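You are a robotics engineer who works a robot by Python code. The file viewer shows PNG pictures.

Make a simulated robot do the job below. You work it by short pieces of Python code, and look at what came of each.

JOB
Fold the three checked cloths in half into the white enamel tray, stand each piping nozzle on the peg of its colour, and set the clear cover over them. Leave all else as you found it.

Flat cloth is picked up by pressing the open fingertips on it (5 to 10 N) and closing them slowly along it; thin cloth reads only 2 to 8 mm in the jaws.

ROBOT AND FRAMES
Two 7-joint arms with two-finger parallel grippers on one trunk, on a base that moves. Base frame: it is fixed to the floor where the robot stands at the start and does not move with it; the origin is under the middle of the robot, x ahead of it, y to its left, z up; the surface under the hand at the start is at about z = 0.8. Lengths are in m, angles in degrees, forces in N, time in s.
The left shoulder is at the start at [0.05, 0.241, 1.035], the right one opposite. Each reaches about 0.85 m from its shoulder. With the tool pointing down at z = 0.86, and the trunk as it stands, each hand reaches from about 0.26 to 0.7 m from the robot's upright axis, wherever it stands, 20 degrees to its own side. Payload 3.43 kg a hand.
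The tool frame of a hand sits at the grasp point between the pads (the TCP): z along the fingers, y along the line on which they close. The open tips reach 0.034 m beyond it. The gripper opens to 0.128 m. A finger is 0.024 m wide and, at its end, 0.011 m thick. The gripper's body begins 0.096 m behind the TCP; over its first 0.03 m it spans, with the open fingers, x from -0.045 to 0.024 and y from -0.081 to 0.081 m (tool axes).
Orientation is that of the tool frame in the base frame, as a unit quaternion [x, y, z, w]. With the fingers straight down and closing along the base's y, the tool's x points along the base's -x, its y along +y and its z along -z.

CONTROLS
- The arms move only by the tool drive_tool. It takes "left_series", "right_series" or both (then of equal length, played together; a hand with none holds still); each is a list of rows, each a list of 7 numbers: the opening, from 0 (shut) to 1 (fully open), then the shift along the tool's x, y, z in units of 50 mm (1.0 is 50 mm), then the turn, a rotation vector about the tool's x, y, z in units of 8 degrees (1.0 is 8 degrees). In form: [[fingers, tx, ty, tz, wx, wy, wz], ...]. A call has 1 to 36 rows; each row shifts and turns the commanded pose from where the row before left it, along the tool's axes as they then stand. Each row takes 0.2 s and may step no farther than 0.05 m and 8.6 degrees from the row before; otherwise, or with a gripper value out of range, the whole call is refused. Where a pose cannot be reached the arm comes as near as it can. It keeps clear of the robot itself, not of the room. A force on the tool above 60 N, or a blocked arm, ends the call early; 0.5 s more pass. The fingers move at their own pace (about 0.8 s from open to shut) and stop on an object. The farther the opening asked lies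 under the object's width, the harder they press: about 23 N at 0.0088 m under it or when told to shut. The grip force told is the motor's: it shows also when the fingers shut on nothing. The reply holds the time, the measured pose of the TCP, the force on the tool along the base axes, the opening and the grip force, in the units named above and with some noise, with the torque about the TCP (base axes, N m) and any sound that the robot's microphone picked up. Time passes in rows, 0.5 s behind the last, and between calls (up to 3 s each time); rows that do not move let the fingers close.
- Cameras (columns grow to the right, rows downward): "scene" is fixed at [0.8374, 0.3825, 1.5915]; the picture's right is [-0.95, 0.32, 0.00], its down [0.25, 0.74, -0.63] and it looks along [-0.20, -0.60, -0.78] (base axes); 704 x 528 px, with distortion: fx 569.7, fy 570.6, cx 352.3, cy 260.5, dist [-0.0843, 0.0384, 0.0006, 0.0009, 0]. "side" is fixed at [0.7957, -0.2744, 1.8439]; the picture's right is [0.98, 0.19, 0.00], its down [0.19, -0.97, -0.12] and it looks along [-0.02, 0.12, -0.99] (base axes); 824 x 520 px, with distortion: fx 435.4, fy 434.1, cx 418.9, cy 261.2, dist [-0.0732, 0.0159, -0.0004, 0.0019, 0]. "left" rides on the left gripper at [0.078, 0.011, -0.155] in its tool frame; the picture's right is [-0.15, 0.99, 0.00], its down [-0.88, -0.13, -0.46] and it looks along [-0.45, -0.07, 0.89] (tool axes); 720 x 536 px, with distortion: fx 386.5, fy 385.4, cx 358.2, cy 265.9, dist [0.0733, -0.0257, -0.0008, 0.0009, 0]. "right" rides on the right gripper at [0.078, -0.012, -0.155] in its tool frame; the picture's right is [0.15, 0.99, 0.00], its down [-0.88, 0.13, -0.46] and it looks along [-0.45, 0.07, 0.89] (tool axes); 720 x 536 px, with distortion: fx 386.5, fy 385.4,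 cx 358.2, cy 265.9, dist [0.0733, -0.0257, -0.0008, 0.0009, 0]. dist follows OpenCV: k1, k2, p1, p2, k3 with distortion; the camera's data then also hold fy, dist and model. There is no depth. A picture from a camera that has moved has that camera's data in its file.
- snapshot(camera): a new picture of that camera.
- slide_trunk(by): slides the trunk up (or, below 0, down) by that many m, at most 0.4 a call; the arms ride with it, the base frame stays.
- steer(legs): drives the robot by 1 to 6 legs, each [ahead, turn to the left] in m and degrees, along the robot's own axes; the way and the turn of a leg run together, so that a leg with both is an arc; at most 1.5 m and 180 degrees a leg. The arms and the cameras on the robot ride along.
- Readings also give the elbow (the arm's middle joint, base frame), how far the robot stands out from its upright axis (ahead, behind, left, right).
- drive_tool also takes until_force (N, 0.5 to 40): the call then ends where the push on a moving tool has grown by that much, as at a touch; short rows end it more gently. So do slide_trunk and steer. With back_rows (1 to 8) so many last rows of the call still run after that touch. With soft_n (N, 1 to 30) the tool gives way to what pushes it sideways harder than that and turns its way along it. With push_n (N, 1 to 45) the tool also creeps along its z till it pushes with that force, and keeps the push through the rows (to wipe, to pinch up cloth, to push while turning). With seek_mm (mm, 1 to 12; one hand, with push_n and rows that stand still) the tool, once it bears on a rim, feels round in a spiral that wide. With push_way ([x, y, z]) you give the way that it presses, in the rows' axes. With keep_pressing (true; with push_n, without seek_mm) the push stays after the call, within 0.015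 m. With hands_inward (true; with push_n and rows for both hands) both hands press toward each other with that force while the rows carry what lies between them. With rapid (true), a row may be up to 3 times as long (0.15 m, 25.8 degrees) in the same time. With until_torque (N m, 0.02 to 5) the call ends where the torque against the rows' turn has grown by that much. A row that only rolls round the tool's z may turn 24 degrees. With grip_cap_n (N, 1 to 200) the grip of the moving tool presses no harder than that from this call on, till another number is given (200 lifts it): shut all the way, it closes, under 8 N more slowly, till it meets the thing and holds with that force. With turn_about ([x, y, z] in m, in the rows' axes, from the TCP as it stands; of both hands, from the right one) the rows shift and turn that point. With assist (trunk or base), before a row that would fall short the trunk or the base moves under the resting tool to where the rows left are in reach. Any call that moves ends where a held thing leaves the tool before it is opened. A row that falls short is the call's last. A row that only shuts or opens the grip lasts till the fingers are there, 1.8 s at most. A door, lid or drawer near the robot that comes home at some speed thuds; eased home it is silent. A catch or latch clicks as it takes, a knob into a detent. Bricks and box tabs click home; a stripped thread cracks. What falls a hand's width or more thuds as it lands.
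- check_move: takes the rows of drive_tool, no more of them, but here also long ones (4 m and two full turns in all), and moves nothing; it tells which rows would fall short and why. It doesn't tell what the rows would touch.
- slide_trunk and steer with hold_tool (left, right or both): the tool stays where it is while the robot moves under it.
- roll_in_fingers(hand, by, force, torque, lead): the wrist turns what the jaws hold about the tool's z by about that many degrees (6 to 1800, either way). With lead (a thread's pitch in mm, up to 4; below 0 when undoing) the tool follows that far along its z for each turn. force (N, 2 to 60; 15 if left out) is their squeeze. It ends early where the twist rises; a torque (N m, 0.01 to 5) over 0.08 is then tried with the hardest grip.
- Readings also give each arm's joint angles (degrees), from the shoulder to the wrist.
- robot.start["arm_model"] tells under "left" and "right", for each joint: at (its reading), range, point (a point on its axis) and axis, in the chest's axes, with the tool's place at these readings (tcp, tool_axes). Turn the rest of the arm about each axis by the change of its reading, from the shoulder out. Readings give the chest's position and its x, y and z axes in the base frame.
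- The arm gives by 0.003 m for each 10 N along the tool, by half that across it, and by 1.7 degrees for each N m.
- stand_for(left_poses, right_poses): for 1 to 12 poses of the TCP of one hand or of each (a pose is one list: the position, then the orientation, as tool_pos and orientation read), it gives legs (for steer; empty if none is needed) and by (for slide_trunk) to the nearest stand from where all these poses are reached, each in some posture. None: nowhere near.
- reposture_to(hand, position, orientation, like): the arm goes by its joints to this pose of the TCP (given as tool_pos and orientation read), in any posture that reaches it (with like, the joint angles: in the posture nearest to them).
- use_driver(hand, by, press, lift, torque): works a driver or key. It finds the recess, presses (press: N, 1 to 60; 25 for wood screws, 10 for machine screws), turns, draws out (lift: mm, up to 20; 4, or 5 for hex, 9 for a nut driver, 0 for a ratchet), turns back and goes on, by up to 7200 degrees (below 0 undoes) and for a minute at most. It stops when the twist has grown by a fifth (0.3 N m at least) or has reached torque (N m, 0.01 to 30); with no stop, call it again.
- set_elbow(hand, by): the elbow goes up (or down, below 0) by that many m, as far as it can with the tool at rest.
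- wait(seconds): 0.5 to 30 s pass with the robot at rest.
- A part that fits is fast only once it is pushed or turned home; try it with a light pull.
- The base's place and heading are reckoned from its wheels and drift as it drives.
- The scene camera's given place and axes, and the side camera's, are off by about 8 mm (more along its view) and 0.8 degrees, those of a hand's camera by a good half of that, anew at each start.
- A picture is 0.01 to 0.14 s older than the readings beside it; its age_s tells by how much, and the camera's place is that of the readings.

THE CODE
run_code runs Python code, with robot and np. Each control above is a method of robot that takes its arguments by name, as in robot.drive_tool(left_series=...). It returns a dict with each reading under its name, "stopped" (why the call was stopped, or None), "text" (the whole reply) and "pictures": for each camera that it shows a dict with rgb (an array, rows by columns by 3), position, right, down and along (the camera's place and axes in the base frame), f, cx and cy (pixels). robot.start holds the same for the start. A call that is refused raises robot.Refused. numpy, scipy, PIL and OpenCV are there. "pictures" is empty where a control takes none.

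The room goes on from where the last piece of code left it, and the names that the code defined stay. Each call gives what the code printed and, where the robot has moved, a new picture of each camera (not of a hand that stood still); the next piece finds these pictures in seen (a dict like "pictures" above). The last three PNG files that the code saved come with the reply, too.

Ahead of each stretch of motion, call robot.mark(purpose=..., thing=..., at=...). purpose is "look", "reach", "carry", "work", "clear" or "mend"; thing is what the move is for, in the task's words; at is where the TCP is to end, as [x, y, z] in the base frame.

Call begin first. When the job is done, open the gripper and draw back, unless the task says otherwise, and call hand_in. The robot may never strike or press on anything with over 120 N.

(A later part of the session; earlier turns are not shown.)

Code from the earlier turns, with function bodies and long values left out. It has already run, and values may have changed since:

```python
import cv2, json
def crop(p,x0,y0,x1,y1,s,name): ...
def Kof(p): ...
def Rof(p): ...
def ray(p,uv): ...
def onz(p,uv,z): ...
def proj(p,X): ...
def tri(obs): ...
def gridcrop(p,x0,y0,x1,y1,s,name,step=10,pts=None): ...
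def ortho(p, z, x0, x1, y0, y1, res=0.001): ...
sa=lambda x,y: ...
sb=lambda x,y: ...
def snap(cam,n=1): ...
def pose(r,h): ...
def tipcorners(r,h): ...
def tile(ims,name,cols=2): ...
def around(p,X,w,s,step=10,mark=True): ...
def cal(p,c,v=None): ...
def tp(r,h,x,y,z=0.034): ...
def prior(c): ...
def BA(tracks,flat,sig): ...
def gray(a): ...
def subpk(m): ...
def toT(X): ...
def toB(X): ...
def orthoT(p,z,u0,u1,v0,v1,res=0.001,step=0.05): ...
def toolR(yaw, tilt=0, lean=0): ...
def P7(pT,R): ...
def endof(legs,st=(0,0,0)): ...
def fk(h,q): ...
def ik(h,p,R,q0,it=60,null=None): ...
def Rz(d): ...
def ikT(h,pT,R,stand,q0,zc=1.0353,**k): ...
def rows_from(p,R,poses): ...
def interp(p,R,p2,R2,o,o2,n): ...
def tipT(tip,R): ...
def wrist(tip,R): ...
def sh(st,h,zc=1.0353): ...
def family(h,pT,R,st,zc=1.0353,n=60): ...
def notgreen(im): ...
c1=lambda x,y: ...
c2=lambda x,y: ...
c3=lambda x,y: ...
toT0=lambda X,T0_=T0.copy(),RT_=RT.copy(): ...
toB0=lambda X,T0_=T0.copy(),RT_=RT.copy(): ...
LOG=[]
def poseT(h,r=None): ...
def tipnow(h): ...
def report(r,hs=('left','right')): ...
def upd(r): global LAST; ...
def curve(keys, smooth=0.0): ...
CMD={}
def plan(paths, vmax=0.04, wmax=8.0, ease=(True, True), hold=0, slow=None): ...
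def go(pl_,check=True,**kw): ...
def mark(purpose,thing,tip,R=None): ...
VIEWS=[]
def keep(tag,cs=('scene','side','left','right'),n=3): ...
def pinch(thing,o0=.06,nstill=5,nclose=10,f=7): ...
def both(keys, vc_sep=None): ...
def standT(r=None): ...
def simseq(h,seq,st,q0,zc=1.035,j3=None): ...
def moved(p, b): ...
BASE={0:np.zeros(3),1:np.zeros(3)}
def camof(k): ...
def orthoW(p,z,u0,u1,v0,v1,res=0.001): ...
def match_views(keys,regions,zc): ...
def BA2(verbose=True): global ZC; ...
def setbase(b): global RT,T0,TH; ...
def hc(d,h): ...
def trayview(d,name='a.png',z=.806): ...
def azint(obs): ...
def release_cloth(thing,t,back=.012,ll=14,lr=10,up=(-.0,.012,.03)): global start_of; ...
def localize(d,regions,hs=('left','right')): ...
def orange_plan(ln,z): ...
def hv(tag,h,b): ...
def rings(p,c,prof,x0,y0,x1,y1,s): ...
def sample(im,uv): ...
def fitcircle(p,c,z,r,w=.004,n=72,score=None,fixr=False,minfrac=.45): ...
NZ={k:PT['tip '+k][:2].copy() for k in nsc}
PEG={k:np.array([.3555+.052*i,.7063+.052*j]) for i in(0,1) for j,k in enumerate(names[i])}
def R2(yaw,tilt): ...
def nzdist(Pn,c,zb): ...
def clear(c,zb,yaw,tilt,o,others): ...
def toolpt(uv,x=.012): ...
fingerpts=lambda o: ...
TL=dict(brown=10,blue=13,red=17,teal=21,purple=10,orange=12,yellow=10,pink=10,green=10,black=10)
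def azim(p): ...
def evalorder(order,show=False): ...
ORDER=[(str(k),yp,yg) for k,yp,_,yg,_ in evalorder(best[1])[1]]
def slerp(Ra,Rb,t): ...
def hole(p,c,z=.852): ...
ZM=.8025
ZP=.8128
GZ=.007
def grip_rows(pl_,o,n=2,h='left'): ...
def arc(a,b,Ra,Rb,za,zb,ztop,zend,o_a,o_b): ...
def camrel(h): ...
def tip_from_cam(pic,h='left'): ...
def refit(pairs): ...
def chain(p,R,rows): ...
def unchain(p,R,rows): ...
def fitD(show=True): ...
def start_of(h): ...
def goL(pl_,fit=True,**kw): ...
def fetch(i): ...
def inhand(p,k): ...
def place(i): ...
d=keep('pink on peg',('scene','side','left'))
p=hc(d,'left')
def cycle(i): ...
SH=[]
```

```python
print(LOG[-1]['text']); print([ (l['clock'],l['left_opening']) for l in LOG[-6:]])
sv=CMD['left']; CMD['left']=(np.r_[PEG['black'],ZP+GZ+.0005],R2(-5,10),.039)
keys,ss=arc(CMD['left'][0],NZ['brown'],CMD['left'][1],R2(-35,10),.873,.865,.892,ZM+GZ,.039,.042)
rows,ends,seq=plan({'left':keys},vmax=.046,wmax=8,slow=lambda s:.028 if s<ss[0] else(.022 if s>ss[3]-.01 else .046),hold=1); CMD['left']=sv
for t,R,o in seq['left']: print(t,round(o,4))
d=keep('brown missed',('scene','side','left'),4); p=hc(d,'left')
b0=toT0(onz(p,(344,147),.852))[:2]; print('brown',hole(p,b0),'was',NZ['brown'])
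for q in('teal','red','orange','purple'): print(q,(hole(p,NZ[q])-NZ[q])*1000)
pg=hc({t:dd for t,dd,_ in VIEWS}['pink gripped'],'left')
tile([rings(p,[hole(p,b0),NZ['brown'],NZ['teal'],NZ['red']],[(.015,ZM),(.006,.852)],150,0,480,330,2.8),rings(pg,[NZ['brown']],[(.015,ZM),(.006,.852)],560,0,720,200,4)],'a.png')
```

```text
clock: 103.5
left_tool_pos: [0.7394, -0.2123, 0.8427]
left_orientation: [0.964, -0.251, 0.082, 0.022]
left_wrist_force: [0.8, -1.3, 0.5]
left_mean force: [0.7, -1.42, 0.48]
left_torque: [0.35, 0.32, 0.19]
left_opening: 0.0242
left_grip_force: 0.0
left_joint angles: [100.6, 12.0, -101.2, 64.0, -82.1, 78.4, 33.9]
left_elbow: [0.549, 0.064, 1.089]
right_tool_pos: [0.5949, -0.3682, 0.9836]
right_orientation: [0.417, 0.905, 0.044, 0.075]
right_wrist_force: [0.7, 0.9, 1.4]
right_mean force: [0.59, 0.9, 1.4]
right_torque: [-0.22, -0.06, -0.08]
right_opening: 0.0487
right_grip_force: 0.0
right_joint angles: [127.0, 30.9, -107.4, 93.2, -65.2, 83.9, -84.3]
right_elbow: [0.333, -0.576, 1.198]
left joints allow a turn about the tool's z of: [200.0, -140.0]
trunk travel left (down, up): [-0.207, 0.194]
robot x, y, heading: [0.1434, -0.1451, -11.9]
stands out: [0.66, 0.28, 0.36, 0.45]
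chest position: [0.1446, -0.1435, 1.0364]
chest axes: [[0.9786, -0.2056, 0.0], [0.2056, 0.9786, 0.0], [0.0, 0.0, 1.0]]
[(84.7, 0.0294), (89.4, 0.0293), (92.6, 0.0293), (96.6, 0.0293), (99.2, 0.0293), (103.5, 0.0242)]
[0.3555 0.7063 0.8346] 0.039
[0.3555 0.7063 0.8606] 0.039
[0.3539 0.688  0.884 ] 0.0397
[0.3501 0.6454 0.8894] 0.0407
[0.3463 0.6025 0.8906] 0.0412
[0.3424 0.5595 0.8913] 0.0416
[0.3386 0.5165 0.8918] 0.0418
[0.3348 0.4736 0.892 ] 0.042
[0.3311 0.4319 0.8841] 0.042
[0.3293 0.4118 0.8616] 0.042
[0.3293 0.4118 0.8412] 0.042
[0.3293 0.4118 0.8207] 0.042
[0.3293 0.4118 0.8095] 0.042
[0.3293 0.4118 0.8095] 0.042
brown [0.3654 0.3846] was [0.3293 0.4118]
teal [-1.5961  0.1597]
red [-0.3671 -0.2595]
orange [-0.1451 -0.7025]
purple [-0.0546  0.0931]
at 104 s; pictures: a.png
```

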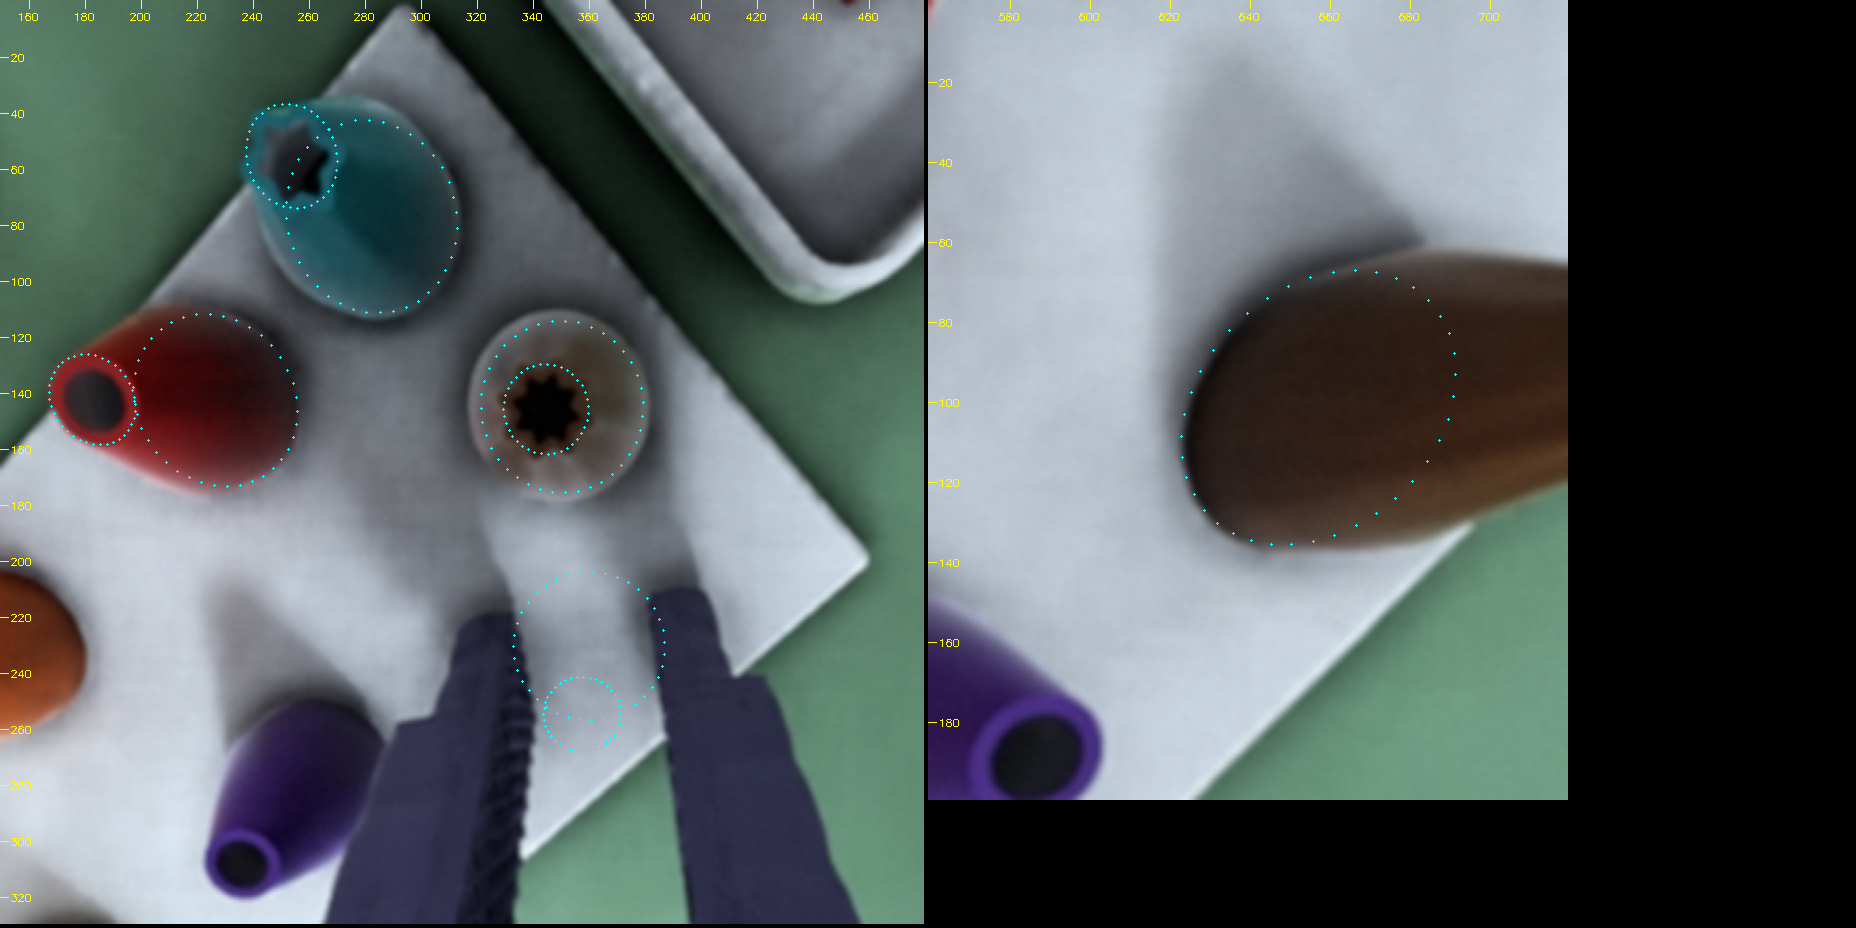

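```python
NZ['brown']=hole(p,b0); k='brown'; R=R2(-36,10)
print('clearance',clear(NZ[k],ZM,-36,10,.042,[NZ['teal'],NZ['red'],NZ['purple']]))
t=CMD['left'][0]; CMD['left']=(t,CMD['left'][1],.042)
rows,ends,seq=plan({'left':[(1,[*NZ[k],ZM+GZ],R,.042)]},vmax=.015)
rows['left_series']=[[.042/.128,0,0,0,0,0,0]]+rows['left_series']
mark('mend','brown piping nozzle',[*NZ[k],ZM+GZ],R)
r=goL((rows,ends,seq))
d=keep('brown between',('left',),2); print(inhand(d['left'],k))
gridcrop(d['left'],210,110,510,350,3,'a.png',0);
```

```text
clearance 0.007738777299406863
t 105.4 stopped None base [0.1434, -0.1451, -11.9] chest z 1.0364
left tip [0.3654 0.3843 0.8101] z [ 0.14  -0.103 -0.985] open 0.0421 grip 0.0 F [0.6, 0.0, -0.1] q [98.0, 1.9, -100.1, 42.9, -81.1, 79.8, 22.7] elbow [0.153 0.657 1.076]
["left joints allow a turn about the tool's z of: [190.0, -150.0]"]
D [ 0.0786 -0.0239  0.131 ] [-0.0152  0.0052  0.0171] last err [-0.0465 -0.2389  0.4856]
[ 2.0179 -1.704 ]
at 105 s; pictures: scene, left, side, a.png
```

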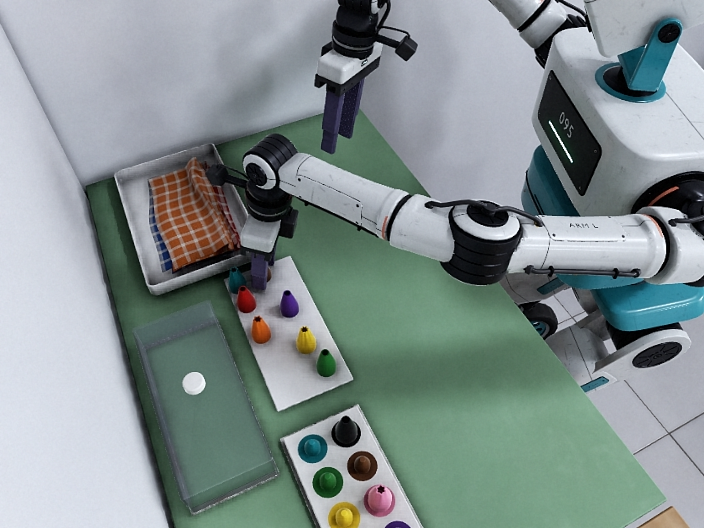

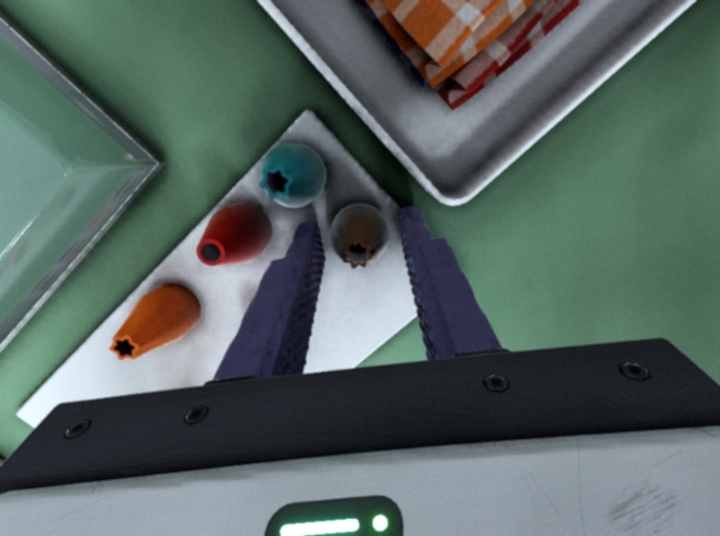

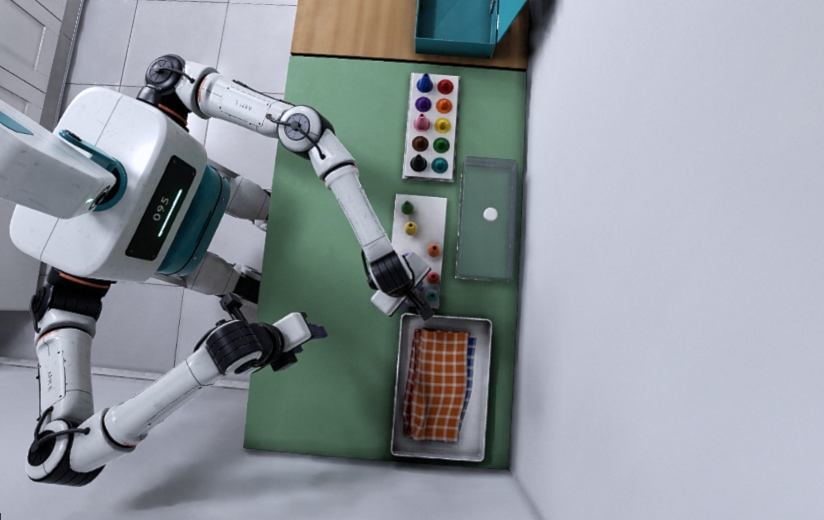

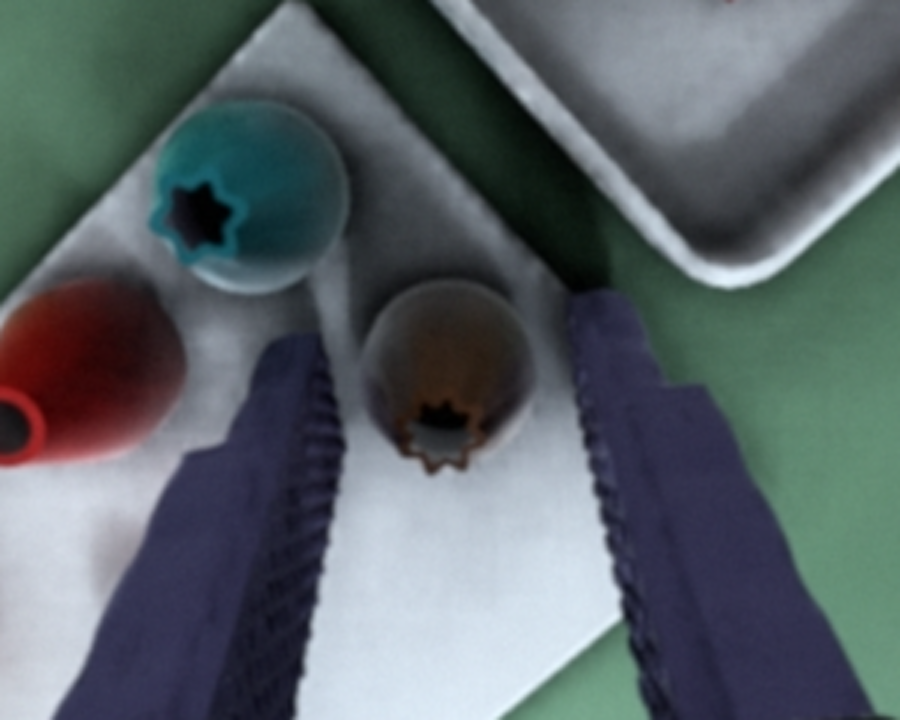

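```python
def softgrip():
    r=upd(robot.drive_tool(left_series=[[0,0,0,0,0,0,0]],grip_cap_n=7.5)); t,R,_=CMD['left']; CMD['left']=(t,R,0.); report(r,['left']); return r
r=softgrip()
d=keep('brown gripped 2',('left',),2)
gridcrop(d['left'],210,110,510,350,3,'a.png',0);
```

```text
t 106.8 stopped None base [0.1434, -0.1451, -11.9] chest z 1.0364
left tip [0.3659 0.3846 0.8099] z [ 0.141 -0.105 -0.984] open 0.0307 grip 6.9 F [1.1, -1.1, -0.2] q [97.9, 2.0, -100.1, 43.0, -81.1, 79.8, 22.7] elbow [0.153 0.657 1.076]
["left joints allow a turn about the tool's z of: [190.0, -150.0]"]
at 107 s; pictures: scene, left, side, a.png
```

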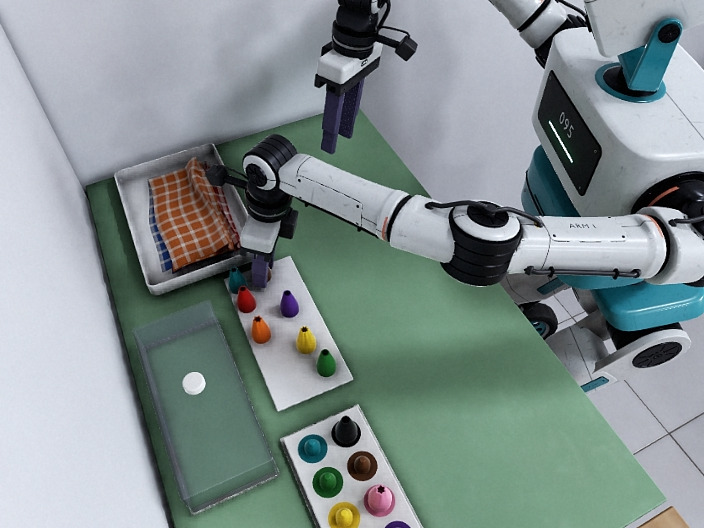

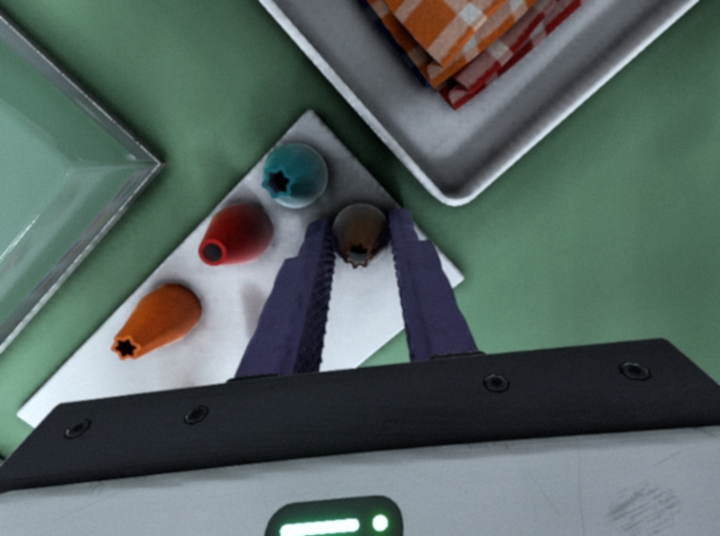

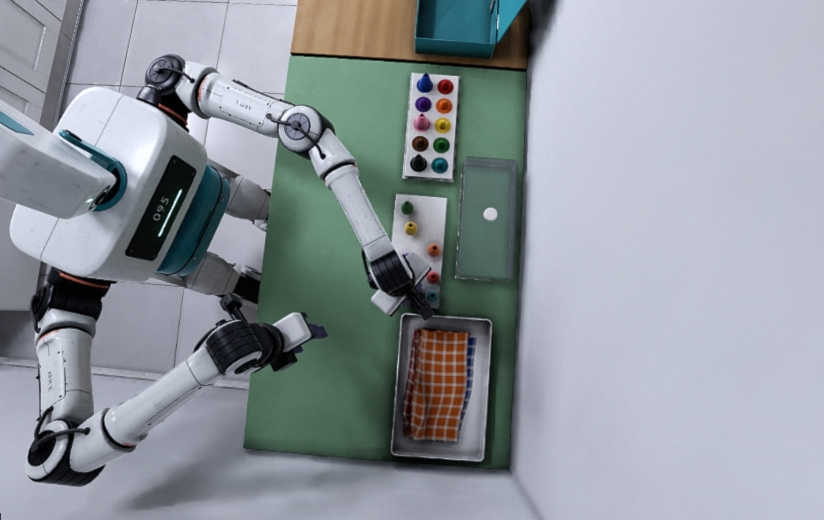

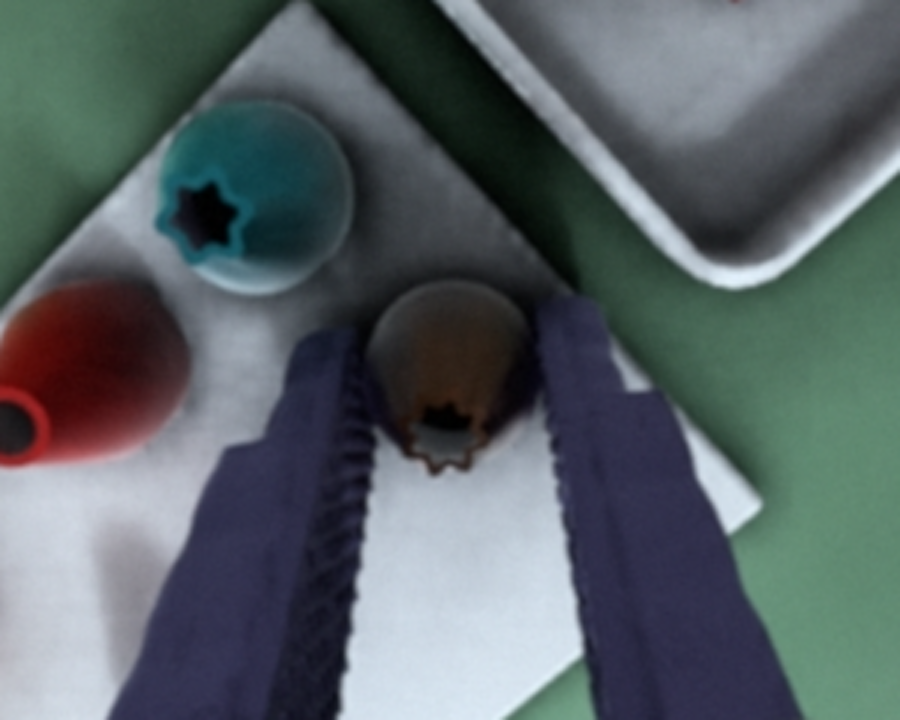

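```python
def place(i):
    k,yp,yg=ORDER[i]; t,Ra,_=CMD['left']; Rb=R2(yg,TL[k])
    keys,ss=arc(t,PEG[k],Ra,Rb,.866,.880,.896,ZP+GZ+.0005,0,0)
    pl_=plan({'left':keys},vmax=.044,wmax=8,slow=lambda s:.028 if s<ss[0] else(.012 if s>ss[3]+.02 else(.02 if s>ss[3]-.02 else .044)))
    mark('carry',k+' piping nozzle',[*PEG[k],ZP+GZ],Rb)
    return goL(pl_)
r=place(3)
d=keep('brown on peg',('left',),2)
gridcrop(d['left'],210,110,510,350,3,'a.png',0);
```

```text
t 111.0 stopped None base [0.1434, -0.1451, -11.9] chest z 1.036
left tip [0.3561 0.7586 0.8201] z [ 0.122  0.121 -0.985] open 0.0305 grip 6.7 F [1.8, -1.3, 0.9] q [112.0, 55.2, -112.3, 88.5, -87.5, 87.0, 93.8] elbow [0.109 0.937 1.101]
["left joints allow a turn about the tool's z of: [260.0, -70.0]"]
D [ 0.0932  0.0447 -0.0286] [-0.0064  0.005  -0.0167] last err [ 0.5597  0.2868 -0.1549]
at 111 s; pictures: scene, left, side, a.png
```

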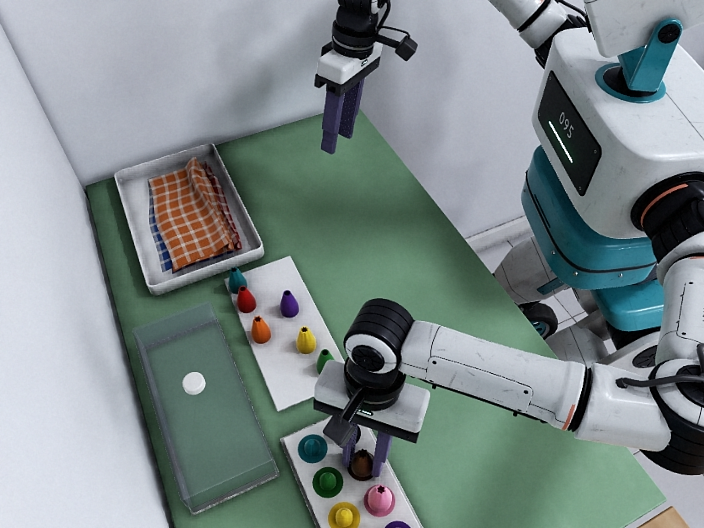

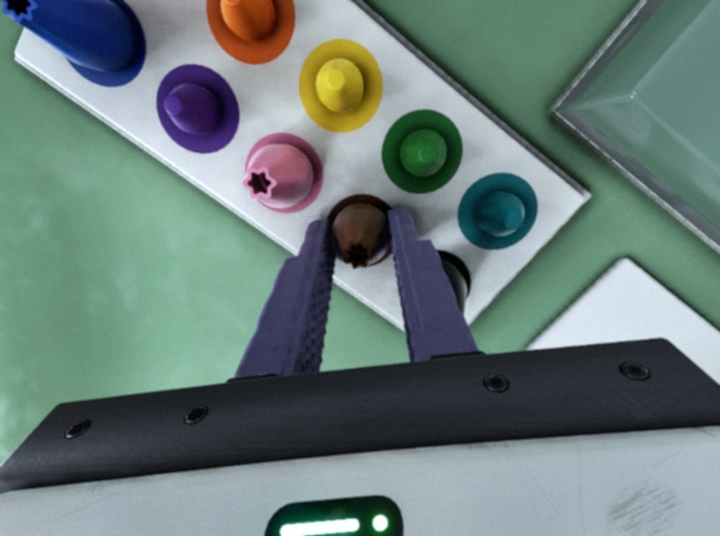

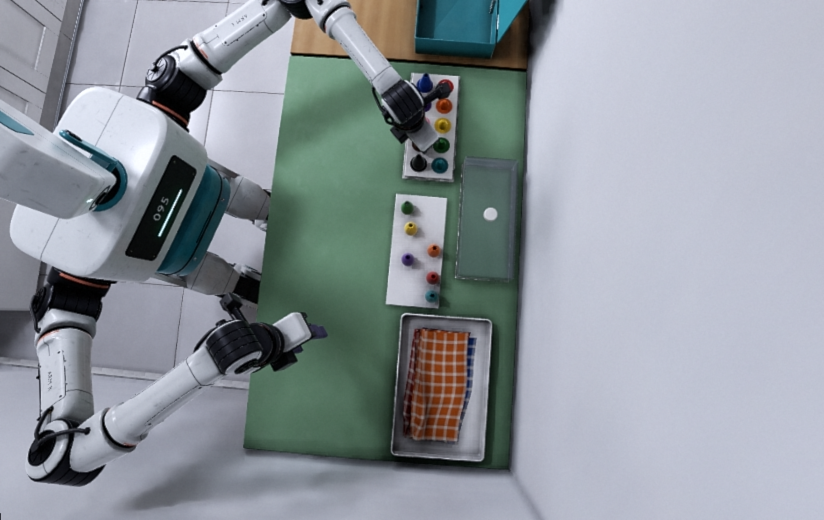

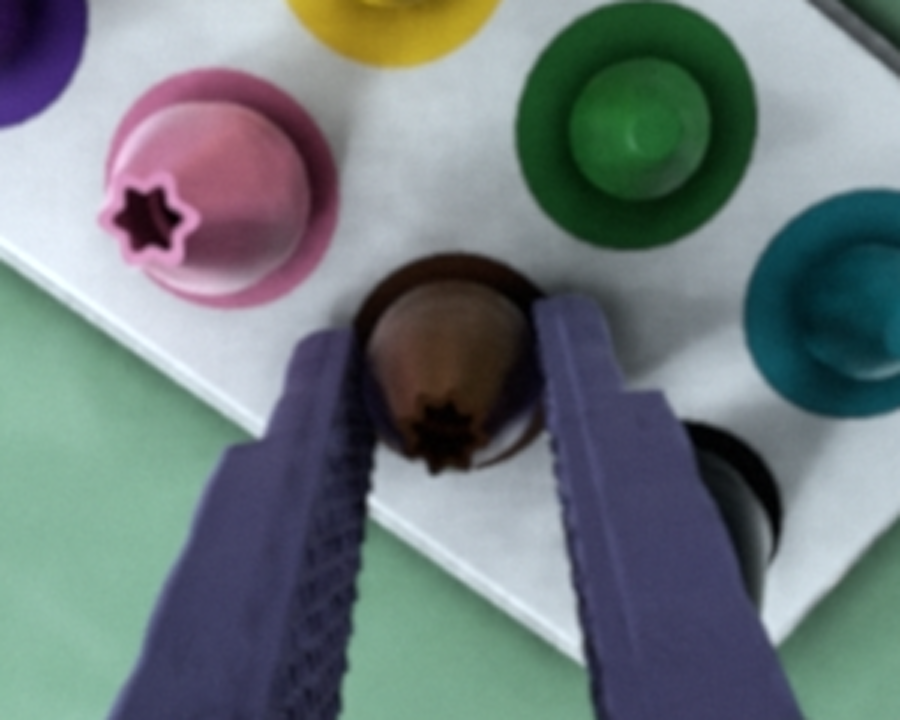

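```python
def fetch(i):
    k,yp,yg=ORDER[i]; t,Ra,_=CMD['left']; Rb=R2(yp,TL[k])
    CMD['left']=(t,Ra,.039)
    keys,ss=arc(t,NZ[k],Ra,Rb,.875,.872,.894,ZM+GZ,.039,.043)
    rows,ends,seq=plan({'left':keys},vmax=.044,wmax=8,slow=lambda s:.028 if s<ss[0] else(.018 if s>ss[3]-.02 else .044))
    rows['left_series']=[[.039/.128,0,0,0,0,0,0]]+rows['left_series']
    mark('reach',k+' piping nozzle',[*NZ[k],ZM+GZ],Rb)
    return goL((rows,ends,seq))
def present(pic,k,zb=ZM):
    # is there a nozzle-coloured (non-white) body at the expected place, and white mat just ahead of it?
    p=hc({'left':pic},'left'); t,R=tip_from_cam(pic); fw=R[:,0].copy(); fw[2]=0; fw/=np.linalg.norm(fw)
    pts=[np.r_[t[:2],zb+.015]+fw*x for x in np.arange(.004,.024,.0005)]; s=sample(p['rgb'],proj(p,toB0(pts)))
    g=np.linalg.norm(s[2:]-s[:-2],axis=1); j=int(np.argmax(g))+1
    return round((.004+j*.0005-.015)*1000,1),s[0].round()
r=fetch(4)
d=keep('red between',('left',),2); print(inhand(d['left'],'red'),present(d['left'],'red'))
```

```text
t 116.1 stopped None base [0.1434, -0.1451, -11.9] chest z 1.035
left tip [0.41   0.431  0.8091] z [ 0.164 -0.239 -0.957] open 0.0426 grip 0.1 F [0.3, -0.1, 0.4] q [96.6, 14.6, -97.8, 50.2, -80.5, 72.6, -2.1] elbow [0.169 0.724 1.067]
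["left joints allow a turn about the tool's z of: [170.0, -180.0]"]
D [-0.0111  0.0362 -0.068 ] [ 0.0033  0.0187 -0.0024] last err [ 0.0481  0.3824 -0.3464]
[ 0.4899 -0.5558] (1.5, array([96., 18., 18.], dtype=float32))
at 116 s; pictures: scene, left, side
```

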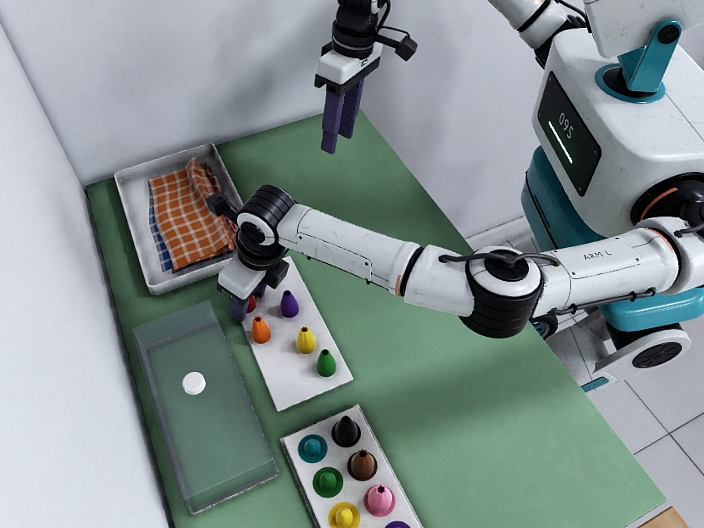

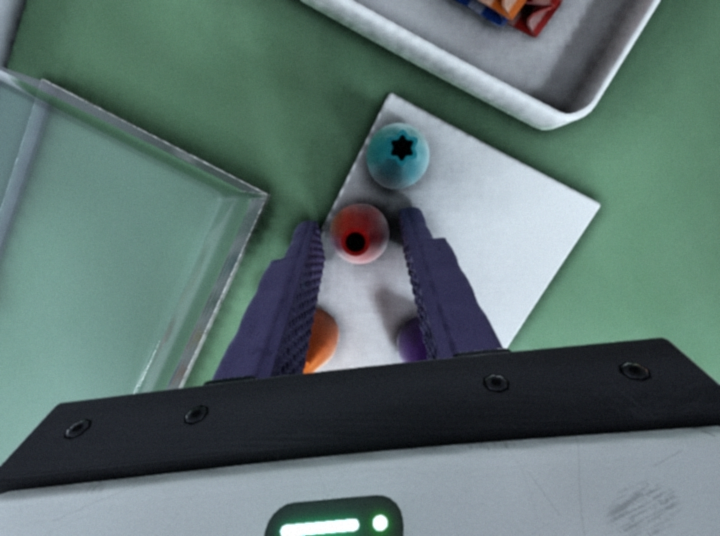

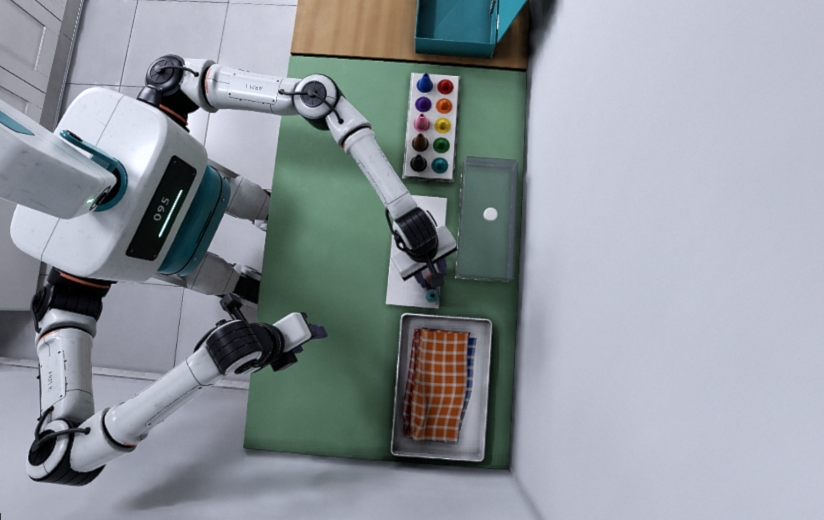

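```python
SH=[]
def finish(i):
    k=ORDER[i][0]
    r=softgrip()
    d=keep(k+' gripped',('left',),2); pr=present(d['left'],k); print(k,'gripped',pr)
    SH.append(gridcrop(d['left'],210,110,510,350,2,None,0))
    if not(.028<r['left_opening']<.032) or not(-1.5<=pr[0]<=3.5): print('CHECK grip'); return False
    r=place(i)
    if r is None: return False
    d2=keep(k+' on peg',('left',),2); SH.append(gridcrop(d2['left'],210,110,510,350,2,None,0))
    if not(.028<r['left_opening']<.032) or np.linalg.norm(r['left_wrist_force'])>5: print('CHECK seat'); return False
    return True
def approach(i):
    k=ORDER[i][0]; r=fetch(i)
    if r is None: return False
    d=keep(k+' between',('left',),2); pr=present(d['left'],k); print(k,'between',pr)
    if not(-1.5<=pr[0]<=3.5) or np.linalg.norm(r['left_wrist_force'])>5: print('CHECK place'); return False
    return True
ok=finish(4) and approach(5) and finish(5)
tile(SH,'a.png')
```

```text
t 117.7 stopped None base [0.1434, -0.1451, -11.9] chest z 1.035
left tip [0.4101 0.4312 0.8097] z [ 0.167 -0.239 -0.957] open 0.0293 grip 6.4 F [0.5, -2.1, 0.8] q [96.7, 14.7, -97.8, 50.2, -80.5, 72.6, -2.1] elbow [0.169 0.724 1.068]
["left joints allow a turn about the tool's z of: [170.0, -180.0]"]
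red gripped (4.5, array([91., 16., 16.], dtype=float32))
CHECK grip
at 118 s; pictures: scene, left, side, a.png
```

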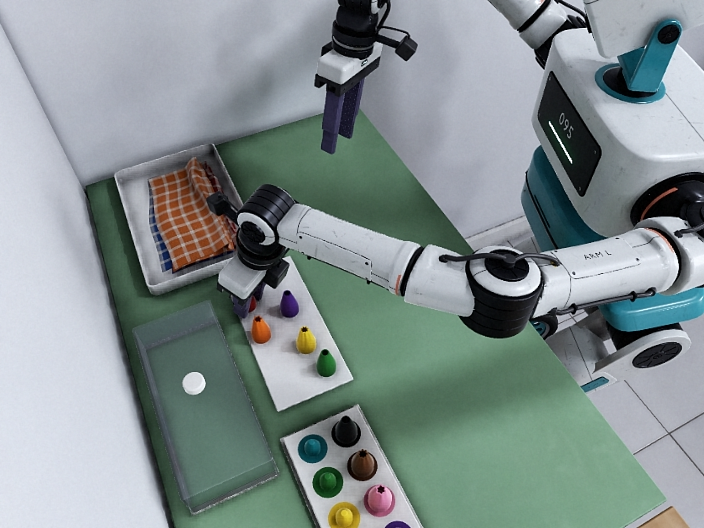

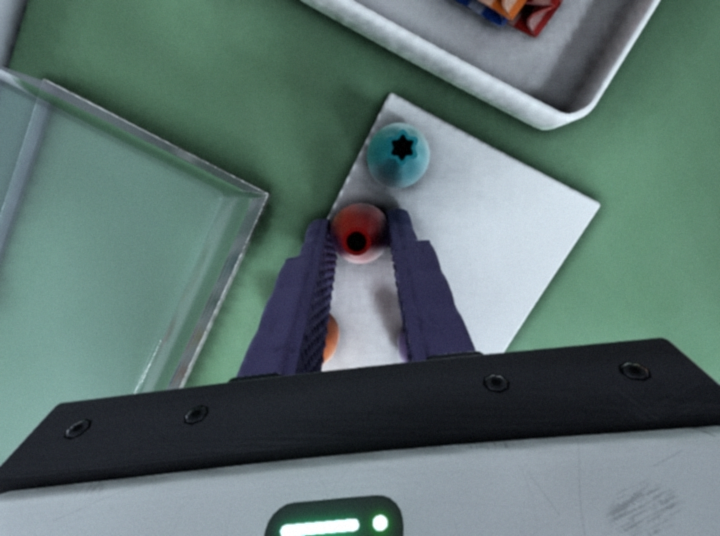

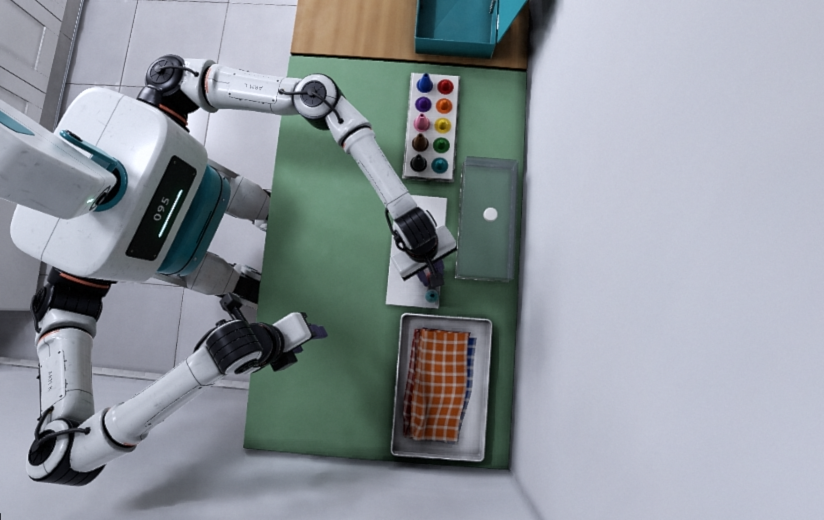

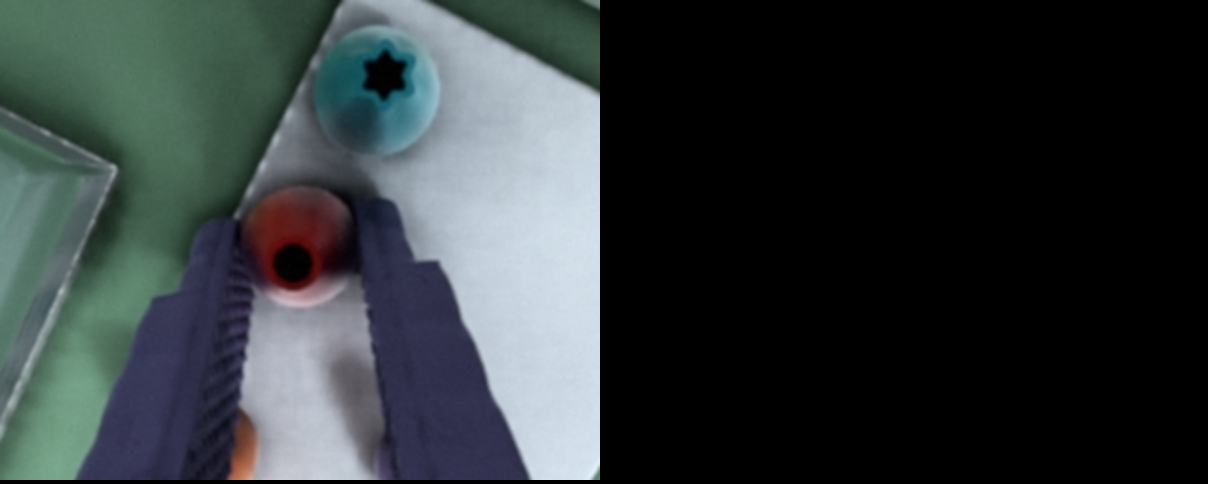

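```python
def shift(a,b):
    T=a['rgb'][222:262,340:376].astype(np.float32); W=b['rgb'][207:277,325:391].astype(np.float32)
    m=cv2.matchTemplate(W,T,cv2.TM_CCOEFF_NORMED); _,v,_,(x,y)=cv2.minMaxLoc(m); return x-15,y-15,round(v,2)
def lastview(): return VIEWS[-1][1]['left']
def seat(i):
    k=ORDER[i][0]; a=lastview(); r=place(i)
    if r is None: return False
    d2=keep(k+' on peg',('left',),2); SH.append(gridcrop(d2['left'],210,110,510,350,2,None,0)); s=shift(a,d2['left']); print(k,'shift at peg',s)
    if not(.028<r['left_opening']<.032) or np.linalg.norm(r['left_wrist_force'])>5 or max(abs(s[0]),abs(s[1]))>5: print('CHECK seat'); return False
    return True
def approach_grip(i):
    k=ORDER[i][0]; r=fetch(i)
    if r is None: return False
    d=keep(k+' between',('left',),2); ih=inhand(d['left'],k); col=present(d['left'],k)[1]; print(k,'between',ih,col)
    if ih is None or np.linalg.norm(ih)>3.2 or col.max()-col.min()<25 or np.linalg.norm(r['left_wrist_force'])>5: print('CHECK place'); return False
    r=softgrip(); d2=keep(k+' gripped',('left',),2); s=shift(d['left'],d2['left']); print(k,'shift at grip',s); SH.append(gridcrop(d2['left'],210,110,510,350,2,None,0))
    if not(.028<r['left_opening']<.032) or max(abs(s[0]),abs(s[1]))>4: print('CHECK grip'); return False
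    return True
ok=seat(4) and approach_grip(5) and seat(5)
tile(SH,'a.png')
```

```text
t 121.9 stopped None base [0.1434, -0.1451, -11.9] chest z 1.036
left tip [0.4076 0.9142 0.8202] z [ 0.284  0.078 -0.956] open 0.0293 grip 7.0 F [-0.3, 0.0, 1.7] q [111.1, 72.7, -109.8, 81.3, -95.4, 78.5, 41.6] elbow [0.052 1.004 1.069]
["left joints allow a turn about the tool's z of: [210.0, -130.0]"]
D [ 0.004  -0.0131  0.0119] [ 0.0046 -0.0054  0.0006] last err [ 0.0617 -0.1499 -0.1262]
red shift at peg (1, 0, 0.92)
t 126.4 stopped None base [0.1434, -0.1451, -11.9] chest z 1.0361
left tip [0.4075 0.4959 0.8099] z [ 0.19  -0.09  -0.978] open 0.0423 grip 0.1 F [0.6, -1.4, 0.8] q [99.6, 20.5, -101.6, 59.0, -84.3, 77.2, 31.1] elbow [0.169 0.756 1.082]
["left joints allow a turn about the tool's z of: [200.0, -140.0]"]
D [-0.0114  0.0149  0.0258] [-0.0025 -0.0247  0.0033] last err [-0.3307 -0.0345  0.3172]
orange between [ 1.1453 -0.5439] [152.  68.  21.]
t 127.8 stopped None base [0.1434, -0.1451, -11.9] chest z 1.0361
left tip [0.4076 0.4959 0.8098] z [ 0.19  -0.088 -0.978] open 0.0304 grip 6.5 F [0.6, -1.5, 0.8] q [99.6, 20.5, -101.6, 59.1, -84.3, 77.2, 31.2] elbow [0.169 0.756 1.082]
["left joints allow a turn about the tool's z of: [200.0, -140.0]"]
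orange shift at grip (1, 0, 0.97)
t 131.6 stopped None base [0.1434, -0.1451, -11.9] chest z 1.0367
left tip [0.4072 0.8627 0.8204] z [ 0.149  0.146 -0.978] open 0.0302 grip 6.5 F [2.2, -1.3, 1.8] q [110.5, 59.9, -112.6, 74.2, -90.6, 85.2, 75.7] elbow [0.097 0.956 1.089]
["left joints allow a turn about the tool's z of: [240.0, -90.0]"]
D [ 0.0169 -0.0367  0.0197] [-0.0038 -0.0027  0.0025] last err [-0.4247  0.4619  0.1233]
orange shift at peg (0, 1, 0.91)
at 132 s; pictures: scene, left, side, a.png
```

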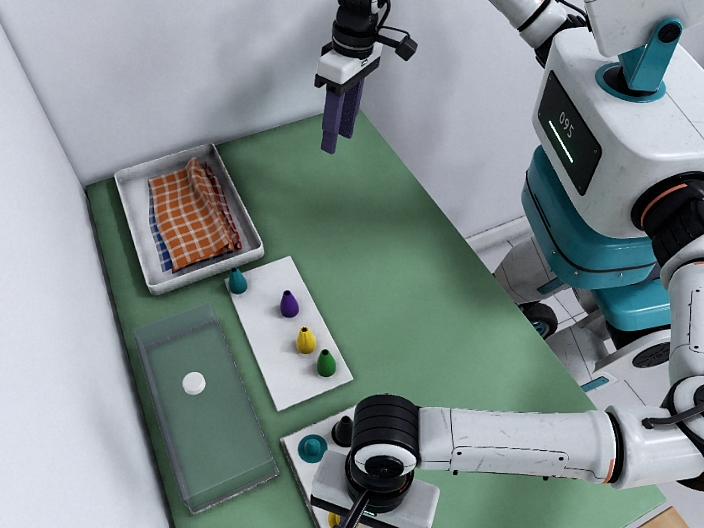

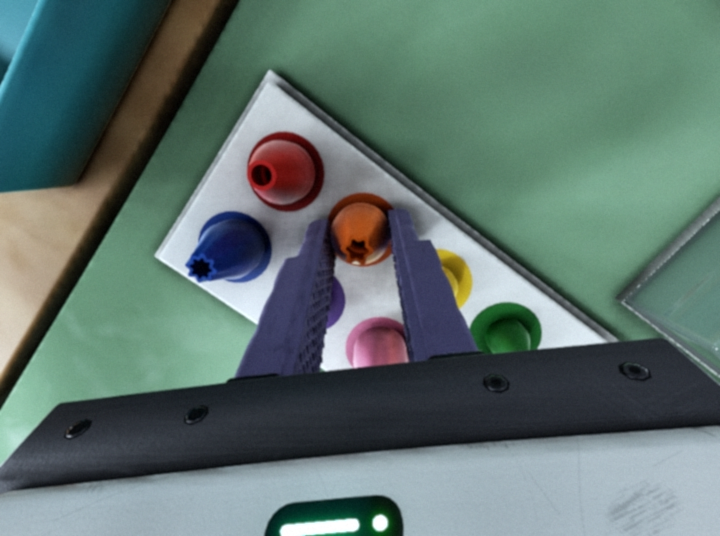

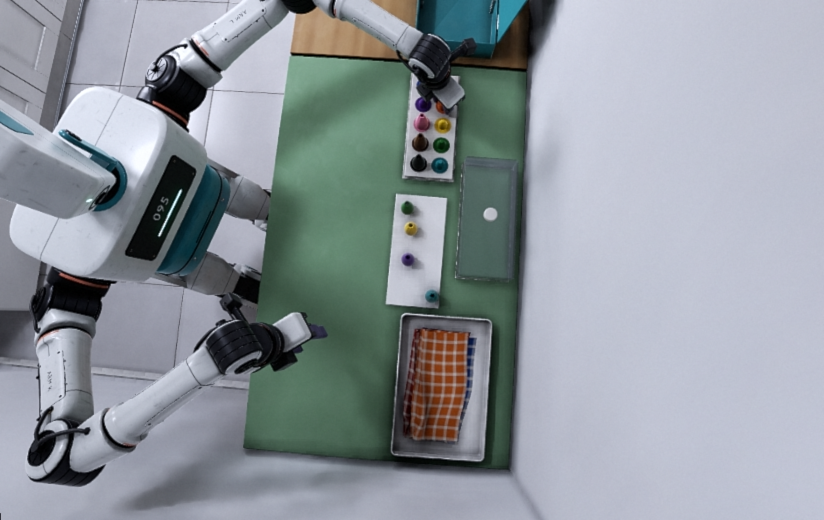

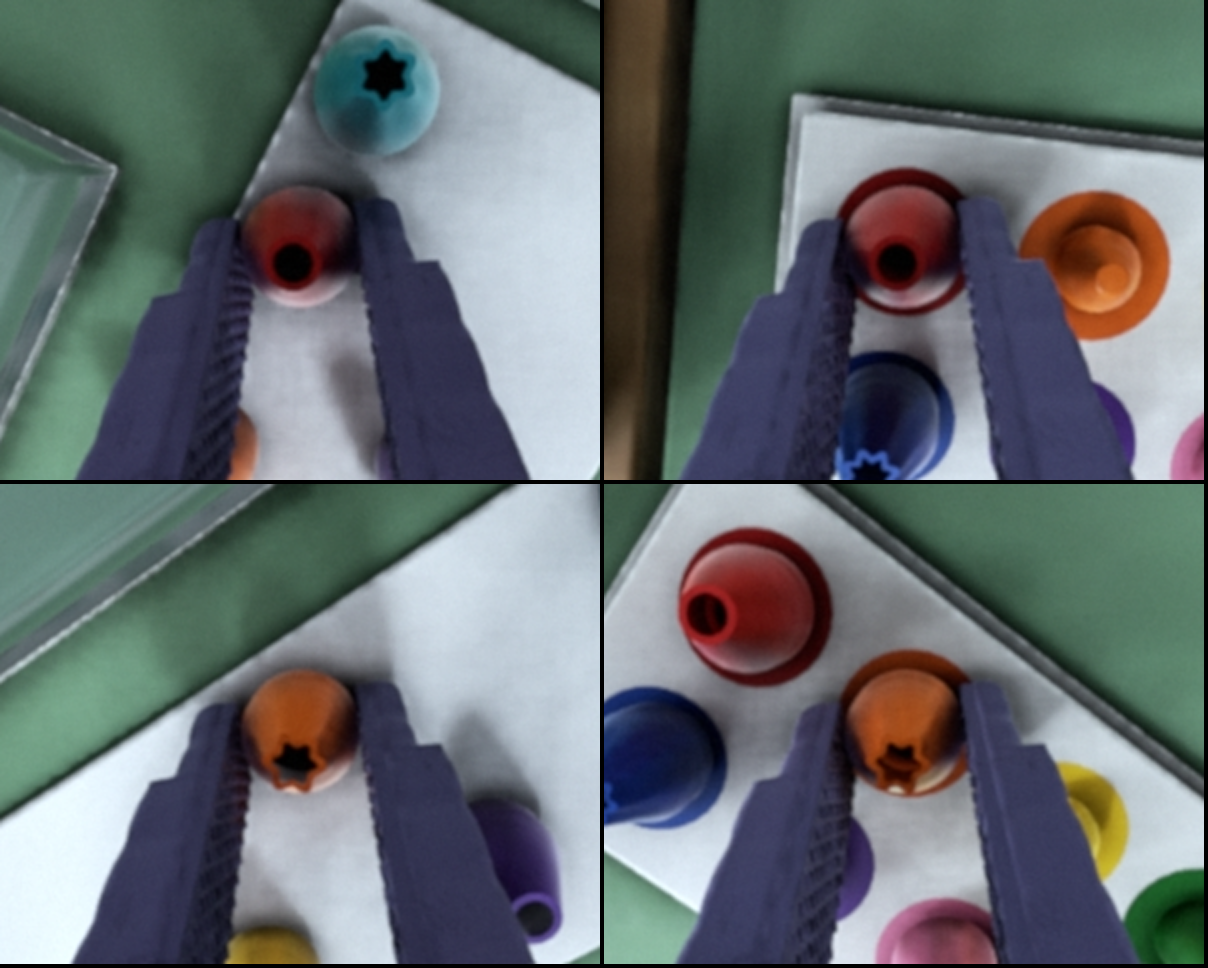

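```python
SH=[]
ok=approach_grip(6) and seat(6) and approach_grip(7) and seat(7)
if SH: tile(SH,'a.png')
```

```text
t 136.1 stopped None base [0.1434, -0.1451, -11.9] chest z 1.0358
left tip [0.411  0.3874 0.8092] z [ 0.294 -0.207 -0.933] open 0.0423 grip 0.0 F [-1.2, 0.7, 2.7] q [97.0, 8.8, -99.8, 51.5, -88.6, 68.6, 26.8] elbow [0.164 0.692 1.07 ]
["left joints allow a turn about the tool's z of: [190.0, -140.0]"]
D [ 0.0088  0.0561 -0.0353] [0.0011 0.0269 0.0063] last err [ 0.0068  0.275  -0.3065]
teal between [ 0.3752 -0.5744] [0. 3. 5.]
CHECK place
at 136 s; pictures: scene, left, side
```

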